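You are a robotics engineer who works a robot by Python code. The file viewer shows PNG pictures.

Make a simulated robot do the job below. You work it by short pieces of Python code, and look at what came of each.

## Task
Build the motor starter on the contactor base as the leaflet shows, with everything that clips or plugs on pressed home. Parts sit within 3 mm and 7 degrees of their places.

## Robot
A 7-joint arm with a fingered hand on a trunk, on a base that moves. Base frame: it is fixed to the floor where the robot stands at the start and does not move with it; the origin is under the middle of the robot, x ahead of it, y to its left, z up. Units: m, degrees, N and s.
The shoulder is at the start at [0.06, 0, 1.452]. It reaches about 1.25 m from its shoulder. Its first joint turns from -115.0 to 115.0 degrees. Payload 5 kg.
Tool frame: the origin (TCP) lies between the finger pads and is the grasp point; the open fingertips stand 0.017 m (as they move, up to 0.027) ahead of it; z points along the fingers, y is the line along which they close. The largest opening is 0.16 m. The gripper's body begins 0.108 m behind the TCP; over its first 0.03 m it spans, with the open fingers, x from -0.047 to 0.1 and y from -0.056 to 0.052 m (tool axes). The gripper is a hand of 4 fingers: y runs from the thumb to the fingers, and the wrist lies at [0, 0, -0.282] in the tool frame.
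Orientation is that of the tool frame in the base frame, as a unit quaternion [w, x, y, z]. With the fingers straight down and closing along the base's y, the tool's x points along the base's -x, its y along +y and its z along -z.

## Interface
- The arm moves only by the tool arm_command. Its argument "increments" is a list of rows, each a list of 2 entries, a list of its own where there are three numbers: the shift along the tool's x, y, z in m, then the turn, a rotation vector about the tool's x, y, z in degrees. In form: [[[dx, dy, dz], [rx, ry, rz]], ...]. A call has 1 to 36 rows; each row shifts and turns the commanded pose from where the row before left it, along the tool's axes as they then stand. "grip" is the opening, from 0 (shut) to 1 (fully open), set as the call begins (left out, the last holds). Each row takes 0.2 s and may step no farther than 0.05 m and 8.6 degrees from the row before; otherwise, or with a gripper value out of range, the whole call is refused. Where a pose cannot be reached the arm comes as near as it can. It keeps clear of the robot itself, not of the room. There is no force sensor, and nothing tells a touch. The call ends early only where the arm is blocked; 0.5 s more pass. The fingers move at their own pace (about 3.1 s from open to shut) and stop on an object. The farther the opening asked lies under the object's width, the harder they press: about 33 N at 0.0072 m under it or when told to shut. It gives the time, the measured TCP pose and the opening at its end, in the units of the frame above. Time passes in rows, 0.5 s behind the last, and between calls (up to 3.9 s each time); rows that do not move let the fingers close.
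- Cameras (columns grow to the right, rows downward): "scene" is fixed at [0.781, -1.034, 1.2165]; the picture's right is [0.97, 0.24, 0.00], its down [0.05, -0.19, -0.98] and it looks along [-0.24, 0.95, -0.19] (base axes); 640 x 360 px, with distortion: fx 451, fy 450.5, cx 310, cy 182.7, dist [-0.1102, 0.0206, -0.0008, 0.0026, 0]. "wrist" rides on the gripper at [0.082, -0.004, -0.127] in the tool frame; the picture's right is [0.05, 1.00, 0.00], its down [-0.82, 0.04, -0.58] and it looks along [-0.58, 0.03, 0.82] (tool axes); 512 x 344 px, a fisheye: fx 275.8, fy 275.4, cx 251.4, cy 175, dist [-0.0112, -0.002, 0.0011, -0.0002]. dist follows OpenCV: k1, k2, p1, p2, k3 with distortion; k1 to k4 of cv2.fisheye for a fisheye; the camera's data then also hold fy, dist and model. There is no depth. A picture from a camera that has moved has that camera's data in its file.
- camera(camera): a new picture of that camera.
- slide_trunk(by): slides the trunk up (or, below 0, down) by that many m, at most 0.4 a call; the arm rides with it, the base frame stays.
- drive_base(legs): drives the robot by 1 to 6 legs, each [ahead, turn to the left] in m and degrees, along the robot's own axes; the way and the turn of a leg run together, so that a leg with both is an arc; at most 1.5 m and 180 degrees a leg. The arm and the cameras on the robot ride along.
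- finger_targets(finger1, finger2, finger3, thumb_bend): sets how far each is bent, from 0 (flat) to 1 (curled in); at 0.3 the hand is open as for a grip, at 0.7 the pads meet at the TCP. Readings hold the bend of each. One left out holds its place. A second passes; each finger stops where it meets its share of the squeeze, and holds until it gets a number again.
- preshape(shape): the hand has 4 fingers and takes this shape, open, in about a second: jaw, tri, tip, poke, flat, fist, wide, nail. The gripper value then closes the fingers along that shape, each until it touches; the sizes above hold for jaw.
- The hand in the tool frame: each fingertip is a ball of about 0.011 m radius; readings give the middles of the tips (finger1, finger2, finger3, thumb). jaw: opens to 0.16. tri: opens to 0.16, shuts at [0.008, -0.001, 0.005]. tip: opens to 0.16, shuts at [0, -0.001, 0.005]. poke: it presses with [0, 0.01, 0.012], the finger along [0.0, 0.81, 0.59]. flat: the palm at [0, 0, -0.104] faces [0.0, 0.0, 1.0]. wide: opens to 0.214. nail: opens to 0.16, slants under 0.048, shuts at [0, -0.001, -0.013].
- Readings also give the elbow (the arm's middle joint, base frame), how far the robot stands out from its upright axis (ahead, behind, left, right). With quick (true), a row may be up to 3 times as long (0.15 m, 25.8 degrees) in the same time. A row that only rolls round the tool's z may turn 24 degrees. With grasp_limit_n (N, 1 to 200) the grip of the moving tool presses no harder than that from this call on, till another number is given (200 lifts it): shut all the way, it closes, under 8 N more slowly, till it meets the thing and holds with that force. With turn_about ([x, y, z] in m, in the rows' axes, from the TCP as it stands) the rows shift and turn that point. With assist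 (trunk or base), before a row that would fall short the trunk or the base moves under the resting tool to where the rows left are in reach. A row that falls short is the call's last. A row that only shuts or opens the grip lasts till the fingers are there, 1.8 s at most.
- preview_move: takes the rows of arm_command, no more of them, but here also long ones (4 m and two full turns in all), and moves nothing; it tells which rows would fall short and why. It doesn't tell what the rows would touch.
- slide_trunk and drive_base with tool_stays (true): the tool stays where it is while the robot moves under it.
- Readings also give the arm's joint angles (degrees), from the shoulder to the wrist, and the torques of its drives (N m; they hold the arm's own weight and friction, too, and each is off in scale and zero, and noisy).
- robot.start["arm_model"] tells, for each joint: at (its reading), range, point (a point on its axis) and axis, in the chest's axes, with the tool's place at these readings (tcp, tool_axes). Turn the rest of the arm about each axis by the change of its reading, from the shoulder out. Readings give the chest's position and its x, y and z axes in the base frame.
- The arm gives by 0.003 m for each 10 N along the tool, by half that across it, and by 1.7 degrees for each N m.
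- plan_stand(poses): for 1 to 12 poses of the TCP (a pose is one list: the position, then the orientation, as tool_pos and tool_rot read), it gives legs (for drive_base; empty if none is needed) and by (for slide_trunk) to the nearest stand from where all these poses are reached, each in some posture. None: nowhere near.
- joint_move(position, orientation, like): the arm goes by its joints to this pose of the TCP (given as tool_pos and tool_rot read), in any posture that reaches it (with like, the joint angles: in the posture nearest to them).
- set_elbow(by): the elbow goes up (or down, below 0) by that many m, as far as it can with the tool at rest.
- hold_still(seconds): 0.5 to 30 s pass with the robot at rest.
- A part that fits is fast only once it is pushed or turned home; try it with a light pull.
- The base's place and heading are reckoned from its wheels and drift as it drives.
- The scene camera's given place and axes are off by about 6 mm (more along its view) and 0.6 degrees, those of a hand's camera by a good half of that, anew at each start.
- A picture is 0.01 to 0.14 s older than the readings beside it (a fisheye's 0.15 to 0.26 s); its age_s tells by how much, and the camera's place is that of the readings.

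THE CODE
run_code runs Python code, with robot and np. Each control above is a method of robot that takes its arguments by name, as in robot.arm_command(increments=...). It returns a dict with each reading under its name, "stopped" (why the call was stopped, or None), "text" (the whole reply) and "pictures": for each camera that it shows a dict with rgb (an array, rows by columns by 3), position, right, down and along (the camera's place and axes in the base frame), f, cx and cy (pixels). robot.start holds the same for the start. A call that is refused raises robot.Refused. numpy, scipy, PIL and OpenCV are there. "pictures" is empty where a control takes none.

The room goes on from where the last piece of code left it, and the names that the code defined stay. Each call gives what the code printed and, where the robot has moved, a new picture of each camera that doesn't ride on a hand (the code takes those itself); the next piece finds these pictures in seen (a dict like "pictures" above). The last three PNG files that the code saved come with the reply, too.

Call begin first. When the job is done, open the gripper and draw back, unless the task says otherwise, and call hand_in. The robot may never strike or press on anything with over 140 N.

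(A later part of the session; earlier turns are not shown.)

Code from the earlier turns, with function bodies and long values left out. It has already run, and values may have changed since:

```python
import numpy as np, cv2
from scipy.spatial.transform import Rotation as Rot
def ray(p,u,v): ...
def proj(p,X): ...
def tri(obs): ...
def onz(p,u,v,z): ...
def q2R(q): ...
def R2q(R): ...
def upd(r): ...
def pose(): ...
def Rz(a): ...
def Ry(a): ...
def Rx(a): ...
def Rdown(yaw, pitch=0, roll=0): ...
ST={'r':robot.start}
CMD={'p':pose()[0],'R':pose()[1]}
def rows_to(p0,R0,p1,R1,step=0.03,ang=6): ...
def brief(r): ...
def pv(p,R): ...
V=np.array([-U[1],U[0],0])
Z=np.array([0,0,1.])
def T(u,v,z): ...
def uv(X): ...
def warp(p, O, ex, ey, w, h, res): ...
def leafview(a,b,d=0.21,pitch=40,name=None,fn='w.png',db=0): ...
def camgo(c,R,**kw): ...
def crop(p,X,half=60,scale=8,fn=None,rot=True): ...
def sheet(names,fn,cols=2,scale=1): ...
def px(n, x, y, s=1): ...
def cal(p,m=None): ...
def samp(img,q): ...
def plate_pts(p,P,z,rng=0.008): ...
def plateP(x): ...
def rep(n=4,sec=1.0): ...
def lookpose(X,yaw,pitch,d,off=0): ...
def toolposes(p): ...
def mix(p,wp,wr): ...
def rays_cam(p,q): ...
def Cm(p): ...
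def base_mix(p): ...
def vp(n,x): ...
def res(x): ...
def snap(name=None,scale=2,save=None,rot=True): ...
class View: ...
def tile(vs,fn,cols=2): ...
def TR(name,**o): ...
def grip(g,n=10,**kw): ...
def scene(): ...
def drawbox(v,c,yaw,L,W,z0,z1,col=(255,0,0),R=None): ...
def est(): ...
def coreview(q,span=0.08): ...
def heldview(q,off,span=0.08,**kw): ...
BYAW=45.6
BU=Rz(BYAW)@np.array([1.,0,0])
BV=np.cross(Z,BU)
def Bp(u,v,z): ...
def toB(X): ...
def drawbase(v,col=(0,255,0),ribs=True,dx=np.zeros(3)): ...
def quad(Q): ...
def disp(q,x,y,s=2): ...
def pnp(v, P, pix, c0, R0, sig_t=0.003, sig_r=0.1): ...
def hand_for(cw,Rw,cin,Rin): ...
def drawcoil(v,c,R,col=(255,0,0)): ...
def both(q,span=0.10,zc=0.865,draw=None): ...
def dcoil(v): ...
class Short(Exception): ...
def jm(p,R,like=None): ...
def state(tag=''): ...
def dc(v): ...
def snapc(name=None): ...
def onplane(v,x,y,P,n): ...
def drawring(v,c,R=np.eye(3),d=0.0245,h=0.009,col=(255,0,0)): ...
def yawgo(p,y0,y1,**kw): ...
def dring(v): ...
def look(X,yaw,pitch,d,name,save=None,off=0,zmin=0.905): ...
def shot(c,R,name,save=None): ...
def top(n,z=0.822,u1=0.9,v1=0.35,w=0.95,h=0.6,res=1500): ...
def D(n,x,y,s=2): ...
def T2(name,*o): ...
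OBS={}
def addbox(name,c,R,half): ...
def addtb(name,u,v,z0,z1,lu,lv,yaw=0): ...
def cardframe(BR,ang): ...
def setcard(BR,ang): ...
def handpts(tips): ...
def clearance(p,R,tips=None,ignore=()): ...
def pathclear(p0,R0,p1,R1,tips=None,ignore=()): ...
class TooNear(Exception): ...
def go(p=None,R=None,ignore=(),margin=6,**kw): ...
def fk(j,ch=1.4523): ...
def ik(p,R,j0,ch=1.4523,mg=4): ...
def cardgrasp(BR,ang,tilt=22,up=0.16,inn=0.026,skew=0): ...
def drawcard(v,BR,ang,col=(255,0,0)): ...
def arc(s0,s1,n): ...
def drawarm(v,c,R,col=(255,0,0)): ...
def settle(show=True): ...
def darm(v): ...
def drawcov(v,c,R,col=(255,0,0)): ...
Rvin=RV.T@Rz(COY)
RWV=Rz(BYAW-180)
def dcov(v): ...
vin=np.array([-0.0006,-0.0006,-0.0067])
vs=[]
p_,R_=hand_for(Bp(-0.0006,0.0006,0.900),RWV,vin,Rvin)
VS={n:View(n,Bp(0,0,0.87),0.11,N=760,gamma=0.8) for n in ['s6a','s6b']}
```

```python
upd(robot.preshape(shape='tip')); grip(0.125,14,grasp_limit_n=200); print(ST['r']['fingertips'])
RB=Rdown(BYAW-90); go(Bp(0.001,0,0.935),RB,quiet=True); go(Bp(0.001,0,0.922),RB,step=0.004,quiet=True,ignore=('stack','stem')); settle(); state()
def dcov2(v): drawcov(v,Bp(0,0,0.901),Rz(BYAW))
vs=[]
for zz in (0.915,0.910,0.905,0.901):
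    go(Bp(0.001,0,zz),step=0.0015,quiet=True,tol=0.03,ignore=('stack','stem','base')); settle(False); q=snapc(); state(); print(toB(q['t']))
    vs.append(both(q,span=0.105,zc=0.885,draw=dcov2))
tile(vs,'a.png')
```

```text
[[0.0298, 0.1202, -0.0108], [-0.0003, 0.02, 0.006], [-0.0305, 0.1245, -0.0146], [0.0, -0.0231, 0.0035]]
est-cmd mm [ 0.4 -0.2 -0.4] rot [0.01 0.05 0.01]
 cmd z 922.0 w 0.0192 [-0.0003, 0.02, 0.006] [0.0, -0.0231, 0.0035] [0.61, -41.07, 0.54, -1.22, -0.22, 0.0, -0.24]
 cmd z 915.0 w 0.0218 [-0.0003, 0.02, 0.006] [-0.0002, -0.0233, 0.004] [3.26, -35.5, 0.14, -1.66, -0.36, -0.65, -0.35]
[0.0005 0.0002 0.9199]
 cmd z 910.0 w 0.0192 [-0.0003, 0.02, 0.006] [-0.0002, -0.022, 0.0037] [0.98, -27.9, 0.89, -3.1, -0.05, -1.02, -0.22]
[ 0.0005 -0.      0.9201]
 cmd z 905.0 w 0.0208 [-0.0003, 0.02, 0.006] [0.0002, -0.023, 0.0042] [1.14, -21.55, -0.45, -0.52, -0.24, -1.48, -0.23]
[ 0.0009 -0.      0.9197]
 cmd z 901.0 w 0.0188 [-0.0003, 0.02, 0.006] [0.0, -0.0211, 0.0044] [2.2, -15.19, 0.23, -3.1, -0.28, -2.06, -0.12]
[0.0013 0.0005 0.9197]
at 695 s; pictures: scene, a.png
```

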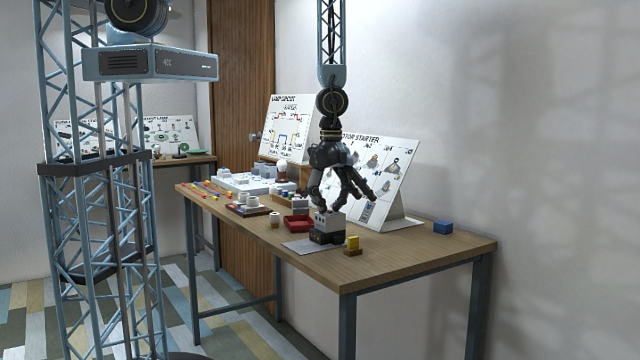

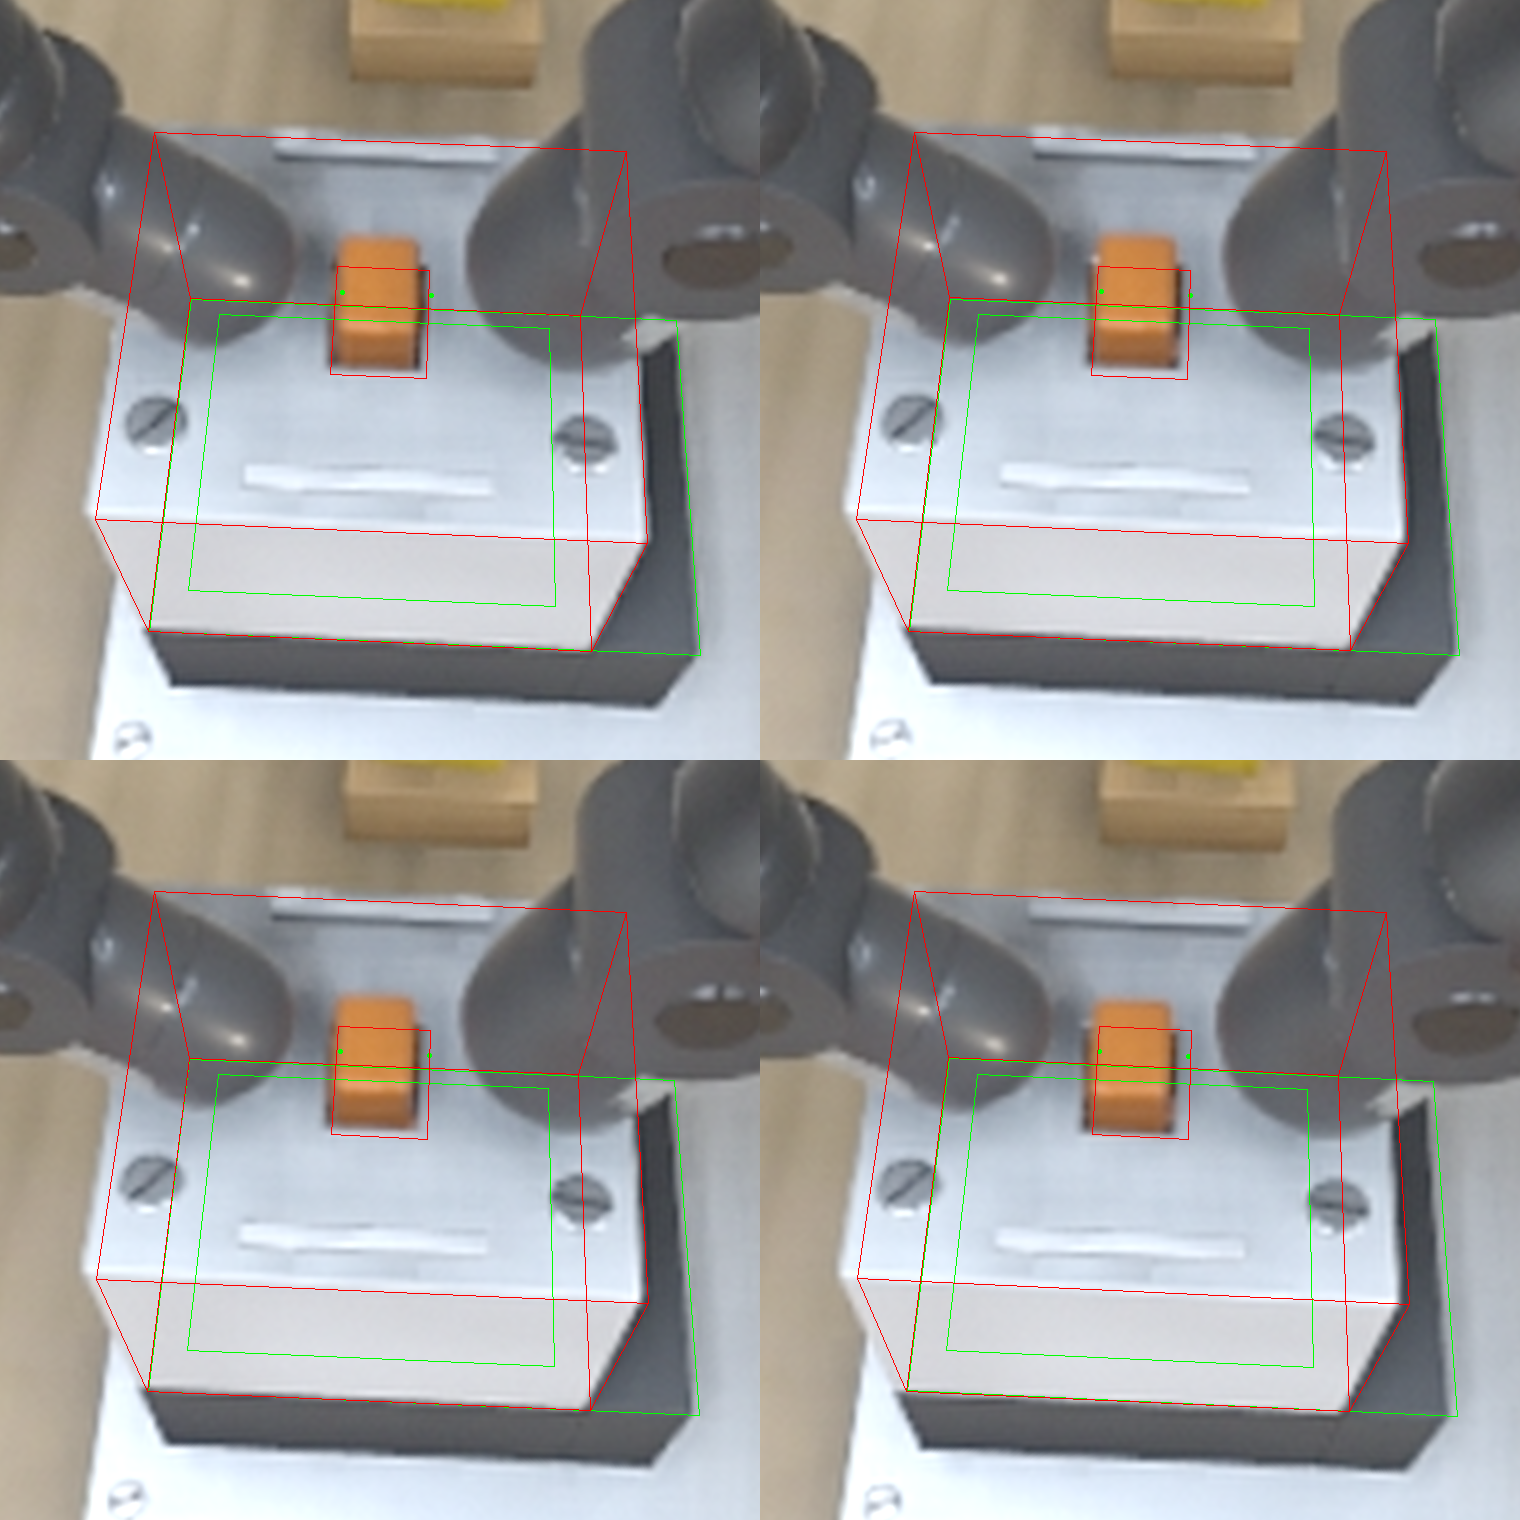

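```python
go(Bp(0.001,0,0.94),step=0.003,quiet=True,tol=0.03,ignore=('stack','stem','base')); grip(0.5,8)
def pulltest(p,R,g_open,force,lift=0.006,X=None,span=0.11,n=4,ign=('stack','stem','base')):
    go(p+0.04*Z,R,quiet=True,ignore=ign); go(p,R,step=0.008,quiet=True,ignore=ign); q0=settle()
    grip(0,10,grasp_limit_n=force); upd(robot.hold_still(seconds=4)); state('shut'); q1=snap(); ims=[View(q1,X,span,N=500)]
    for i in range(n):
        go(CMD['p']+lift/n*Z,step=0.0008,quiet=True,ignore=ign,tol=0.02); upd(robot.hold_still(seconds=0.5)); q=snapc(); state(); print('   z',round(q['t'][2]*1000,1))
        if i in (n//2-1,n-1): ims.append(View(q,X,span,N=500))
    tile(ims,'a.png',3)
pulltest(Bp(0.0005,0,0.894),RB,0.5,2,X=Bp(0,0,0.885))
```

```text
est-cmd mm [0.5 0.3 0.2] rot [-0.05  0.06  0.07]
shut cmd z 894.0 w 0.0633 [0.0002, 0.042, 0.0053] [0.0004, -0.0452, 0.0042] [0.84, -42.03, -0.79, -1.29, -0.08, -0.22, -0.14]
 cmd z 895.5 w 0.0632 [0.0002, 0.042, 0.0053] [0.0004, -0.0452, 0.0042] [1.35, -43.22, 1.03, -1.66, -0.26, -0.23, -0.09]
   z 894.0
 cmd z 897.0 w 0.063 [0.0002, 0.042, 0.0053] [0.0004, -0.0452, 0.0042] [0.86, -43.1, 0.56, -1.92, -0.34, -0.35, 0.01]
   z 896.6
 cmd z 898.5 w 0.063 [0.0002, 0.042, 0.0053] [0.0004, -0.0452, 0.0042] [2.22, -42.84, 0.06, -1.46, -0.27, -0.17, -0.24]
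   z 896.6
 cmd z 900.0 w 0.063 [0.0002, 0.042, 0.0053] [0.0004, -0.0452, 0.0042] [2.29, -42.4, 0.35, -0.99, -0.24, -0.05, -0.25]
   z 898.4
at 715 s; pictures: scene, a.png
```

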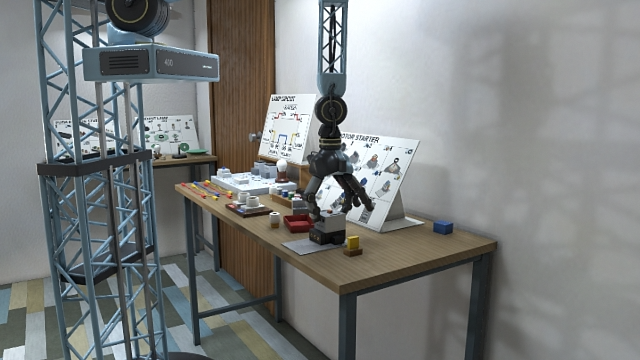

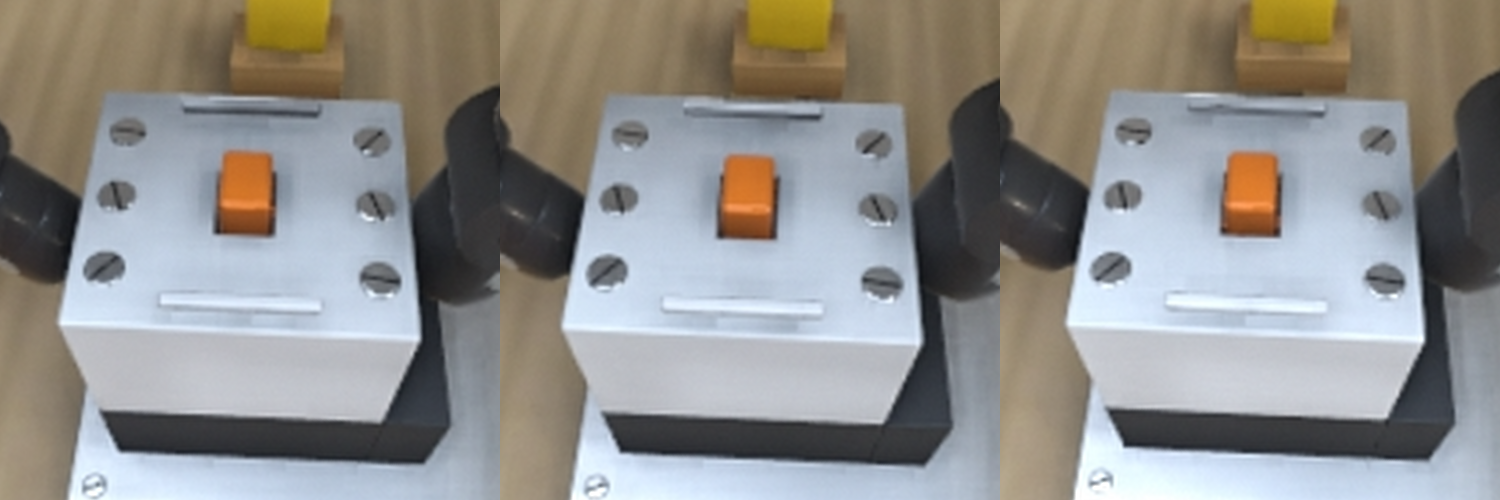

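```python
grip(0.52,8,grasp_limit_n=200); go(Bp(0,0,0.98),step=0.01,quiet=True,ignore=('stack','stem'))
upd(robot.preshape(shape='jaw')); grip(0.55,10)
X6=T2('blue',D('ov4',539,124),D('lv1',655,248),D('lv0',480,226)); X6[2]=0.838
go(T(0.55,-0.45,0.98),Rdown(30),quiet=True)
for i,(yaw,pit,d,off_) in enumerate([(46,15,0.24,0),(46,0,0.23,0),(85,12,0.24,0)]):
    tp,R=lookpose(X6,yaw,pit,d,off_); print(uv(tp),pathclear(CMD['p'],CMD['R'],tp,R))
    look(X6,yaw,pit,d,'u%d'%i,off=off_,zmin=0.89)
VS={n:View(n,X6,0.08,N=720,gamma=0.8) for n in ['u0','u1','u2']}
tile(list(VS.values()),'a.png',2); sheet(list(VS),'b.png',2)
```

```text
blue [ 797.  -415.8  840.3] [2.  1.9 1.1]
[ 0.7245 -0.4118  0.8899] [(0.3, 'card'), (43.5, 'table'), (47.3, 'cardfoot'), (53.5, 'blue')]
Traceback (most recent call last):
  File "code95", line 8, in <module>
    look(X6,yaw,pit,d,'u%d'%i,off=off_,zmin=0.89)
    ~~~~^^^^^^^^^^^^^^^^^^^^^^^^^^^^^^^^^^^^^^^^^
  File "code60", line 8, in look
    go(tp,R,quiet=True,ang=8); upd(robot.hold_still(seconds=0.5)); print(name,uv(tp),ST['r']['joint angles'])
    ~~^^^^^^^^^^^^^^^^^^^^^^^
  File "code65", line 51, in go
    if c[0][0]<margin: raise TooNear(str(c))
                       ^^^^^^^^^^^^^^^^^^^^^
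TooNear: [(-0.4, 'card'), (52.5, 'table'), (55.1, 'cardfoot'), (60.6, 'brace')]
at 727 s; pictures: scene
```

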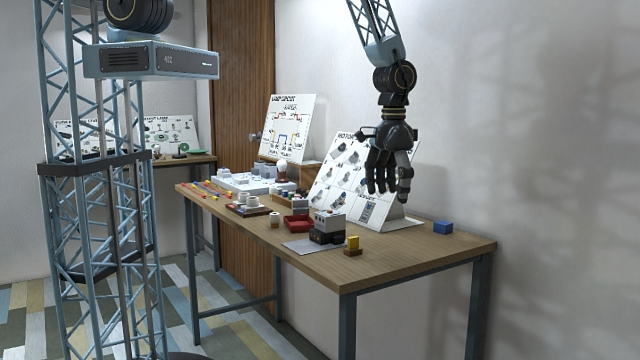

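```python
X6b=X6-0.04*V
for i,(yaw,pit,d,off_) in enumerate([(46,18,0.24,0),(46,2,0.22,0),(85,12,0.24,0)]):
    tp,R=lookpose(X6b,yaw,pit,d,off_); print(uv(tp),pathclear(CMD['p'],CMD['R'],tp,R))
    look(X6b,yaw,pit,d,'u%d'%i,off=off_,zmin=0.885)
VS={n:View(n,X6,0.08,N=720,gamma=0.8) for n in ['u0','u1','u2']}
tile(list(VS.values()),'a.png',2); sheet(list(VS),'b.png',2)
```

```text
[ 0.7218 -0.4518  0.886 ] [(38.3, 'table'), (39.1, 'card'), (39.9, 'blue'), (72.1, 'cardfoot')]
u0 [ 0.7106 -0.4518  0.8944] [4.6, 75.0, 22.4, 84.6, -45.4, 12.4, -93.0]
[ 0.7501 -0.4518  0.8889] [(22.3, 'blue'), (39.2, 'card'), (47.1, 'table'), (58.3, 'wall')]
u1 [ 0.7501 -0.4518  0.8889] [-1.5, 81.8, 26.8, 64.6, -40.8, 40.7, -97.9]
[ 0.7403 -0.4966  0.8936] [(24.0, 'blue'), (45.8, 'card'), (48.7, 'table'), (62.1, 'wall')]
u2 [ 0.7403 -0.4966  0.8936] [11.4, 86.7, 41.0, 63.2, -46.6, 41.9, -144.9]
at 733 s; pictures: scene, a.png, b.png
```

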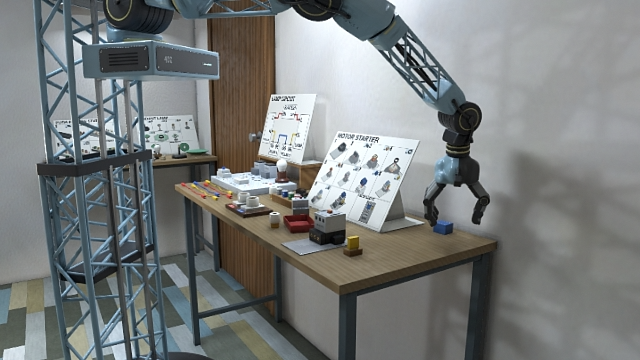

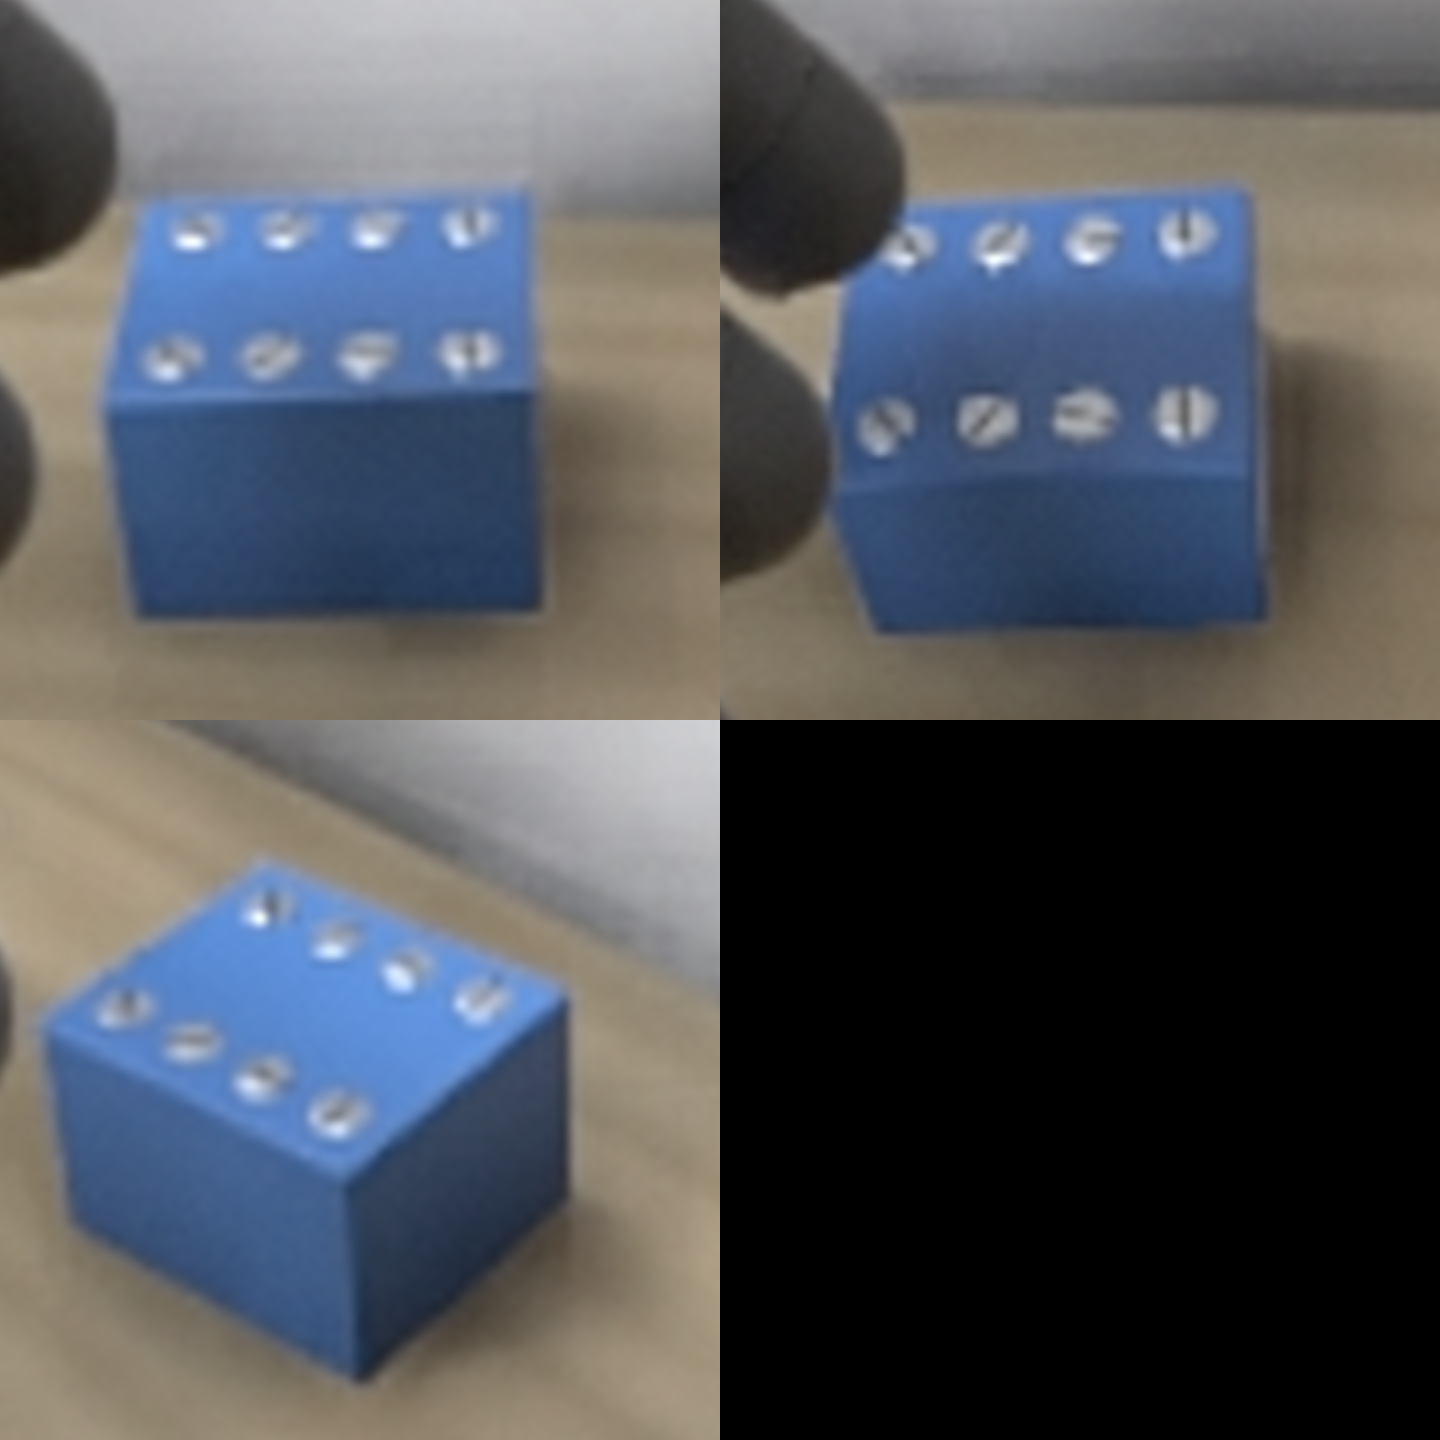

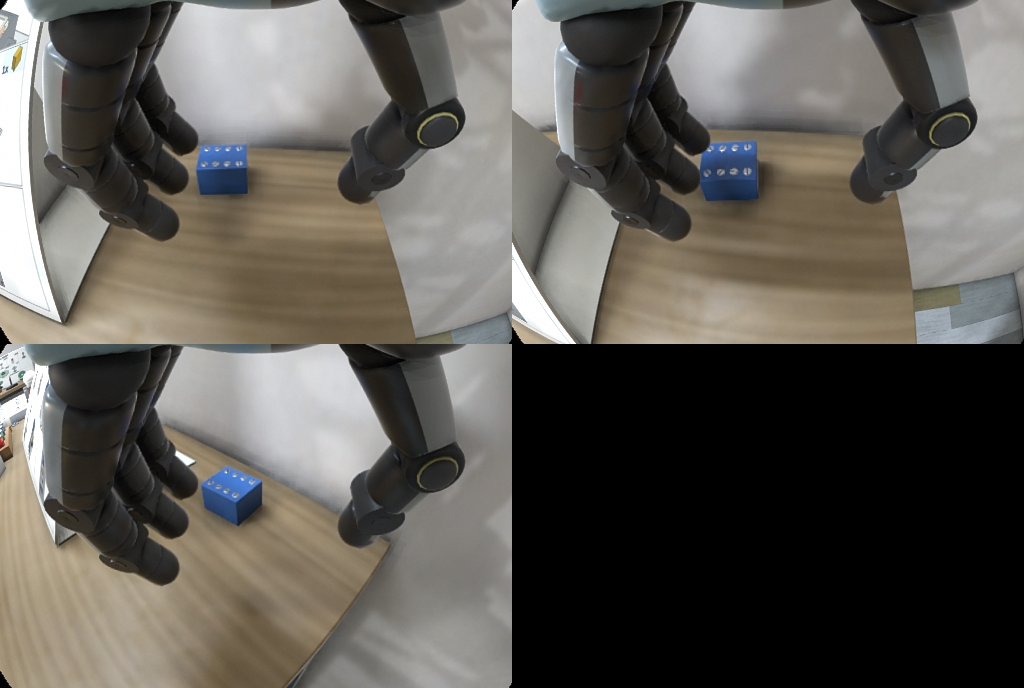

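```python
bBL=TR('BL',u0=(143,201),u2=(262,855)); bBR=TR('BR',u0=(531,184),u1=(1250,186),u2=(570,990)); bFR=TR('FR',u0=(538,390),u1=(1252,472),u2=(348,1178)); bFL=TR('FL',u0=(100,406),u1=(828,494),u2=(42,1022))
BLU,BLY=quad([bBL,bBR,bFR,bFL])
TR('botFL',u0=(137,618),u1=(876,635),u2=(73,1222)); TR('botFR',u0=(545,609),u1=(1268,621),u2=(359,1386))
S=[TR('s',u0=(197,231),u1=(906,246),u2=(266,908)),TR('s',u0=(469,226),u1=(1186,233),u2=(483,999)),TR('s',u0=(469,353),u1=(1185,414),u2=(339,1113)),TR('s',u0=(172,358),u1=(886,425),u2=(124,1008))]; quad(S)
print('table back',uv(VS['u1'].onz(500,108,0.822)))
c_=uv(BLU); addtb('blue',c_[0],c_[1],0.82,0.853,0.036,0.045,BLY-46)
def tipsfor(shape,w):
    f=[0,w/2+0.0105,0.006]; t=[0,-w/2-0.0125,0.004]
    if shape=='jaw': return [[0.03]+f[1:],f,[-0.03]+f[1:],t]
    if shape=='tri': return [[0.03]+f[1:],f,[-0.03,0.124,-0.015],t]
    return [[0.03,0.124,-0.015],f,[-0.03,0.124,-0.015],t]
for sh,w,yaw in [('jaw',0.058,BLY),('tip',0.058,BLY-180),('tip',0.05,BLY+90),('jaw',0.05,BLY-90),('jaw',0.05,BLY+90)]:
    for lean in (0,8,14):
        R=Rot.from_rotvec(-np.radians(lean)*V).as_matrix()@Rdown(yaw); p=np.r_[BLU[:2],0.846]
        print(sh,round(yaw),lean,np.round(uv(R[:,2]),2),pathclear(p+0.05*Z,R,p,R,tipsfor(sh,w)))
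```

```text
BL [ 807.3 -390.3  851.8] [0.1 0.1]
BR [ 811.  -434.2  852.1] [0.7 0.2 0.4]
FR [ 774.1 -437.7  851.3] [0.5 0.4 0.3]
FL [ 770.2 -394.7  850.5] [0.7 0.9 0.5]
c [ 790.6543 -414.2265  851.3991] yaw 52.1 51.0 L 37.22000875867316 W 43.58625074253745
botFL [ 770.4 -394.4  821.9] [0.3 0.4 0.2]
botFR [ 773.8 -437.9  823. ] [0.2 0.1 0.3]
s [ 801.1 -397.7  851.5] [0.3 0.3 0.5]
s [ 804.6 -427.7  851. ] [0.2 0.1 0.2]
s [ 780.5 -430.2  851.3] [0.2 0.1 0.1]
s [ 777.8 -399.9  851.2] [0.3 0.2 0.2]
c [ 790.9923 -413.9153  851.2683] yaw 51.7 51.8 L 23.840955236327236 W 30.291701026387845
table back [ 0.8526 -0.4253  0.822 ]
jaw 52 0 [ 0.  0. -1.] [(6.5, 'blue'), (7.5, 'table'), (9.3, 'wall'), (27.1, 'card')]
jaw 52 8 [ 0.14  0.   -0.99] [(2.9, 'table'), (6.4, 'blue'), (26.8, 'card'), (30.4, 'cardfoot')]
jaw 52 14 [ 0.24 -0.   -0.97] [(-0.5, 'table'), (6.3, 'blue'), (27.5, 'cardfoot'), (28.5, 'card')]
tip -128 0 [ 0.  0. -1.] [(-44.8, 'wall'), (6.5, 'blue'), (7.5, 'table'), (27.1, 'card')]
tip -128 8 [ 0.14  0.   -0.99] [(-24.9, 'wall'), (6.4, 'blue'), (7.0, 'table'), (26.8, 'card')]
tip -128 14 [ 0.24  0.   -0.97] [(-9.1, 'wall'), (6.4, 'blue'), (6.6, 'table'), (28.5, 'card')]
tip 142 0 [ 0.  0. -1.] [(-11.3, 'wall'), (7.0, 'blue'), (7.5, 'table'), (27.1, 'card')]
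tip 142 8 [ 0.14  0.   -0.99] [(-2.2, 'wall'), (2.6, 'table'), (5.8, 'blue'), (26.8, 'card')]
tip 142 14 [ 0.24  0.   -0.97] [(-2.5, 'table'), (2.9, 'wall'), (4.5, 'blue'), (31.5, 'card')]
jaw -38 0 [ 0.  0. -1.] [(-12.5, 'wall'), (6.2, 'card'), (7.0, 'blue'), (7.5, 'table')]
jaw -38 8 [ 0.14  0.   -0.99] [(-8.7, 'card'), (-3.6, 'wall'), (2.3, 'table'), (6.1, 'blue')]
jaw -38 14 [ 0.24 -0.   -0.97] [(-18.6, 'card'), (-1.4, 'table'), (2.7, 'wall'), (4.9, 'blue')]
jaw 142 0 [ 0.  0. -1.] [(-11.3, 'wall'), (7.0, 'blue'), (7.5, 'table'), (27.1, 'card')]
jaw 142 8 [ 0.14  0.   -0.99] [(-2.2, 'wall'), (2.2, 'table'), (5.8, 'blue'), (26.8, 'card')]
jaw 142 14 [ 0.24  0.   -0.97] [(-1.6, 'table'), (2.9, 'wall'), (4.5, 'blue'), (31.5, 'card')]
at 733 s; pictures: none, as the robot has not moved
```

```python
BLY=51.7; BLU=T(0.7908,-0.4141,0.8513)
RU=Rot.from_rotvec(-np.radians(5)*(Rz(BLY)@np.array([0,1.,0]))).as_matrix()@Rdown(BLY)
pu=np.r_[BLU[:2],0.8435]-RU@np.array([0,-0.0005,0.005])
go(T(0.70,-0.48,0.93),Rdown(BLY,5),quiet=True); upd(robot.preshape(shape='tip')); grip(0.37,12)
w1=T(0.785,-0.48,0.895); w2=pu+0.045*Z
print(pathclear(CMD['p'],CMD['R'],w1,RU),pathclear(w1,RU,w2,RU),pathclear(w2,RU,pu,RU))
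r=go(w1,RU,step=0.015); print(r['joint angles']); go(w2,RU,step=0.01,quiet=True); q=settle(); snap(save='w.png')
def drawblu(v,c,R,col=(255,0,0)):
    drawbox(v,c,0,0.0365,0.044,-0.0293,0,col,R=R)
    v.dot(np.array([c+R@np.array([a*0.012,b*0.005,0.0003]) for a in (-1,1) for b in (-3,-1,1,3)]),col)
v1=View(q,BLU,0.10,N=760); drawblu(v1,BLU,Rz(BLY)); v1.im.save('a.png')
```

```text
[(22.4, 'card'), (25.5, 'blue'), (30.5, 'wall'), (56.4, 'table')] [(9.6, 'brace'), (20.6, 'card'), (24.4, 'blue'), (25.2, 'wall')] [(7.9, 'blue'), (9.6, 'brace'), (9.9, 'table'), (22.7, 'cardfoot')]
t 742.4 uvz [ 0.7851 -0.4791  0.8941] err mm [ 0.1  0.9 -0.9] rot err [0.41 0.13 0.06] w 0.0589 stop None
[-0.8, 85.2, 30.0, 55.9, -39.5, 43.6, -108.9]
est-cmd mm [ 0.4 -0.7 -0.4] rot [0.14 0.02 0.  ]
at 745 s; pictures: scene, w.png, a.png
```

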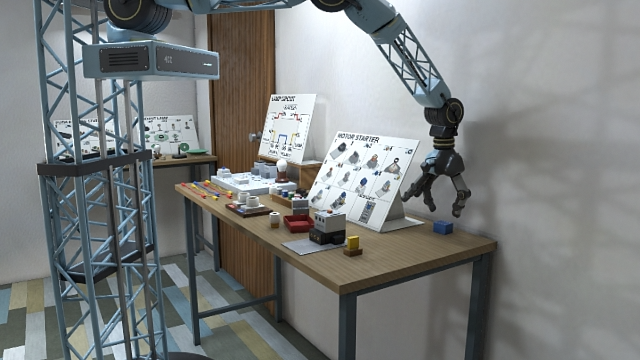

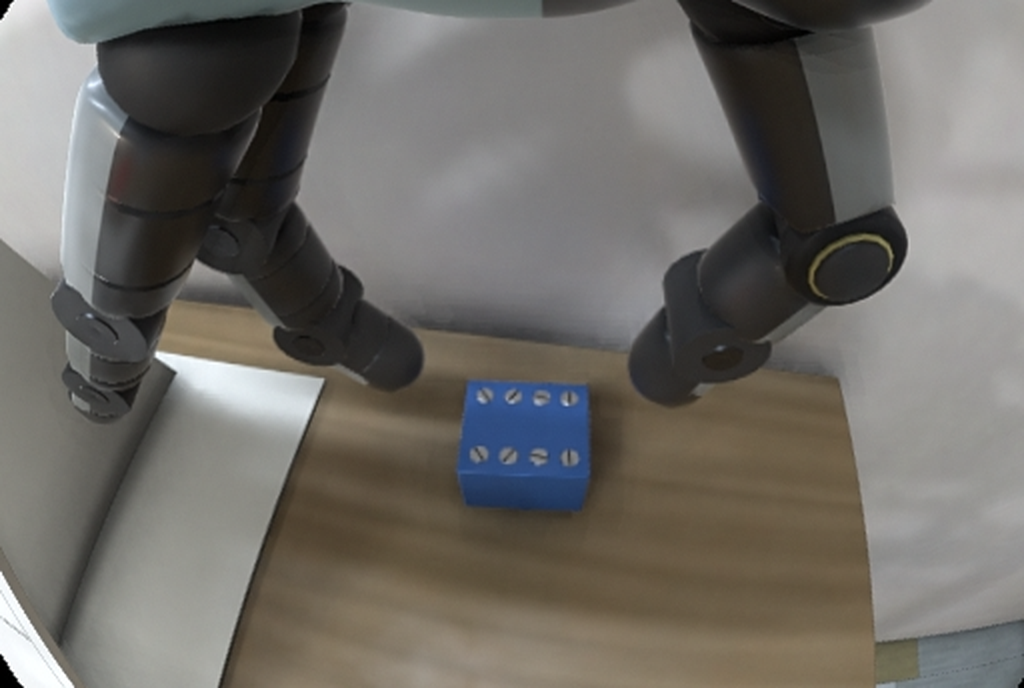

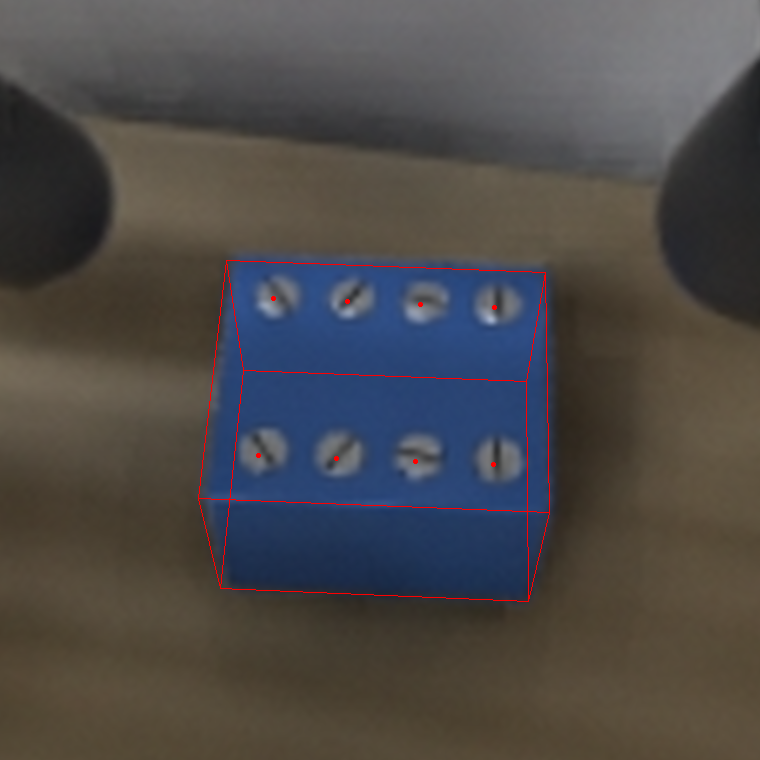

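```python
go(pu,RU,step=0.006,quiet=True,ignore=('blue',)); q=settle()
r=grip(0,14,grasp_limit_n=20); upd(robot.hold_still(seconds=2.5)); state(); q=snap('u5'); OBS.pop('blue')
uin=q['R'].T@(BLU-q['t']); Ruin=q['R'].T@Rz(BLY); print(uin)
v1=View(q,q['t']+q['R']@uin-0.005*Z,0.08,N=760,gain=1.3); drawblu(v1,BLU,Rz(BLY))
go(CMD['p']+0.03*Z,step=0.004,quiet=True,margin=2); upd(robot.hold_still(seconds=1.5)); q=snap('u6'); state()
v2=View(q,q['t']+q['R']@uin-0.005*Z,0.08,N=760,gain=1.3); drawblu(v2,q['t']+q['R']@uin,q['R']@Ruin); tile([v1,v2],'a.png')
```

```text
est-cmd mm [ 0.2 -0.5  0.5] rot [ 0.11  0.04 -0.05]
 cmd z 848.5 w 0.0383 [0.0005, 0.0293, 0.0063] [0.0002, -0.0322, 0.0041] [2.12, -53.84, 6.73, -8.7, -0.29, -0.2, -0.21]
[-0.0005 -0.     -0.0024]
 cmd z 878.5 w 0.0383 [0.0005, 0.0293, 0.0063] [0.0002, -0.0322, 0.0041] [2.57, -53.29, 8.64, -7.17, -0.22, -0.11, -0.36]
at 757 s; pictures: scene, a.png
```

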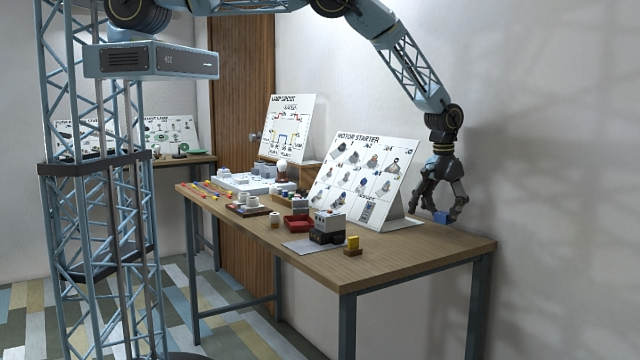

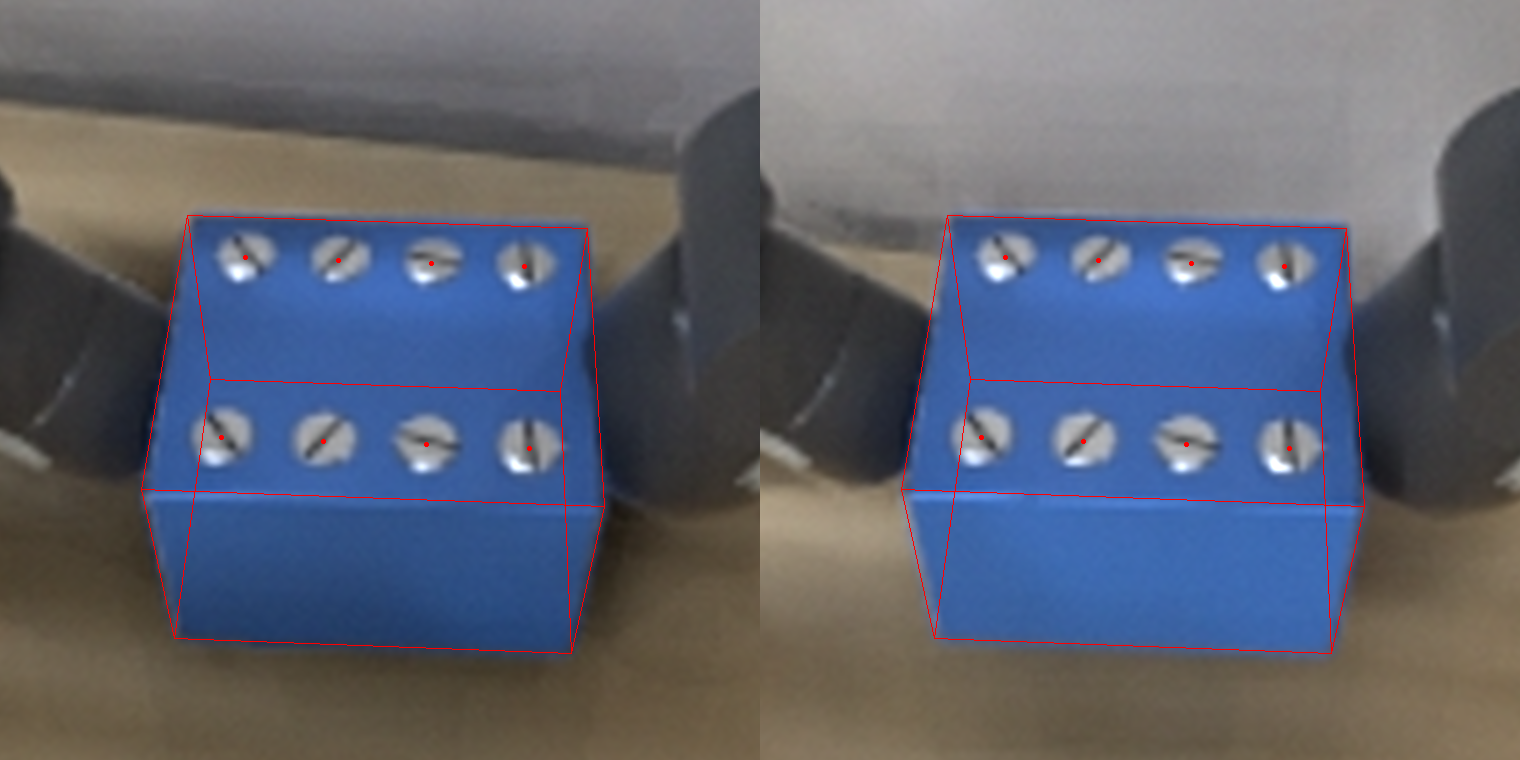

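```python
go(T(0.775,-0.485,0.89),step=0.012,quiet=True); go(T(0.62,-0.47,0.96),step=0.02,quiet=True)
RWU=Rz(BYAW); p_,R_=hand_for(Bp(0,0,0.985),RWU,uin,Ruin); go(T(0.52,-0.42,0.985),R_,step=0.02,quiet=True); r=go(p_,R_,step=0.02); print(r['joint angles'])
p_,R_=hand_for(Bp(0,-0.0002,0.943),RWU,uin,Ruin); go(p_,R_,step=0.006,quiet=True); q=settle(); state(); print(toB(q['t']+q['R']@uin))
def dblu(v):
    drawblu(v,v.p['t']+v.p['R']@uin,v.p['R']@Ruin); drawbox(v,Bp(0,0,0.901),BYAW,0.065,0.0572,0,0,(0,0,255)); v.dot(np.array([Bp(-0.026,b*0.017,0.9015) for b in (-1,0,1)]),(0,0,255))
both(q,span=0.11,zc=0.91,draw=dblu)
```

```text
t 764.5 uvz [ 0.4653 -0.2969  0.9811] err mm [ 0.3  0.7 -1.5] rot err [-0.09 -0.01 -0.04] w 0.0383 stop None
[-14.3, 53.0, -0.9, 126.5, -42.8, -5.0, -78.9]
est-cmd mm [ 0.2  0.  -0.3] rot [0.02 0.06 0.05]
 cmd z 940.6 w 0.0383 [0.0005, 0.0293, 0.0063] [0.0002, -0.0322, 0.0041] [1.59, -40.4, -0.95, 0.2, -0.24, -0.15, -0.19]
[ 0.0002 -0.0002  0.9427]
at 767 s; pictures: scene, a.png
```

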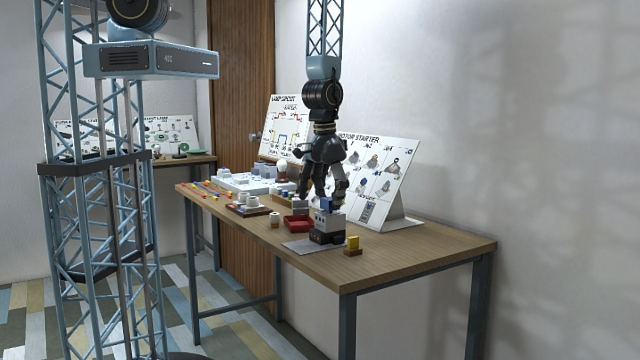

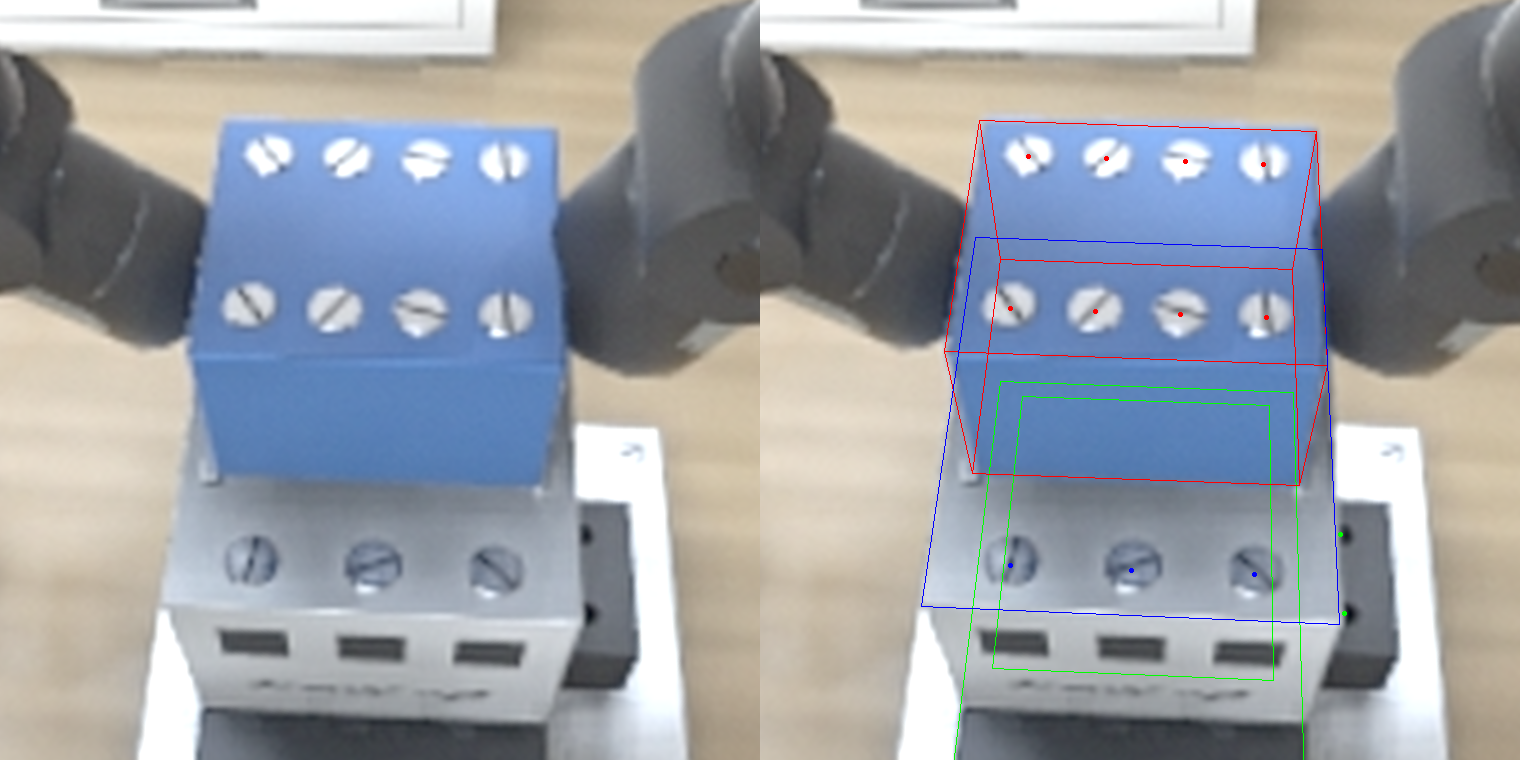

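```python
vs=[]; IGS=('stack','stem','base')
for zz in (0.9355,0.931,0.928):
    p_,R_=hand_for(Bp(0.0002,-0.0004,zz),RWU,uin,Ruin); go(p_,R_,step=0.0012,quiet=True,ignore=IGS,tol=0.02); settle(False); q=snapc(); state(); print(toB(q['t']+q['R']@uin))
    vs.append(both(q,span=0.09,zc=0.91,draw=dblu))
tile(vs,'a.png')
```

```text
cmd z 933.1 w 0.0383 [0.0005, 0.0293, 0.0063] [0.0002, -0.0322, 0.0041] [1.48, -40.91, -1.35, -1.04, -0.2, 0.01, 0.07]
[0.0006 0.0001 0.9345]
 cmd z 928.6 w 0.0383 [0.0005, 0.0293, 0.0063] [0.0002, -0.0322, 0.0041] [2.52, -37.94, -1.31, 0.7, -0.21, 0.31, -0.17]
[-0.0006 -0.      0.9315]
 cmd z 925.6 w 0.0388 [0.0005, 0.0293, 0.0063] [0.0002, -0.0322, 0.0041] [1.6, -34.74, -1.27, 0.79, -0.2, 0.31, -0.21]
[ 0.0007 -0.0003  0.9305]
at 772 s; pictures: scene, a.png
```

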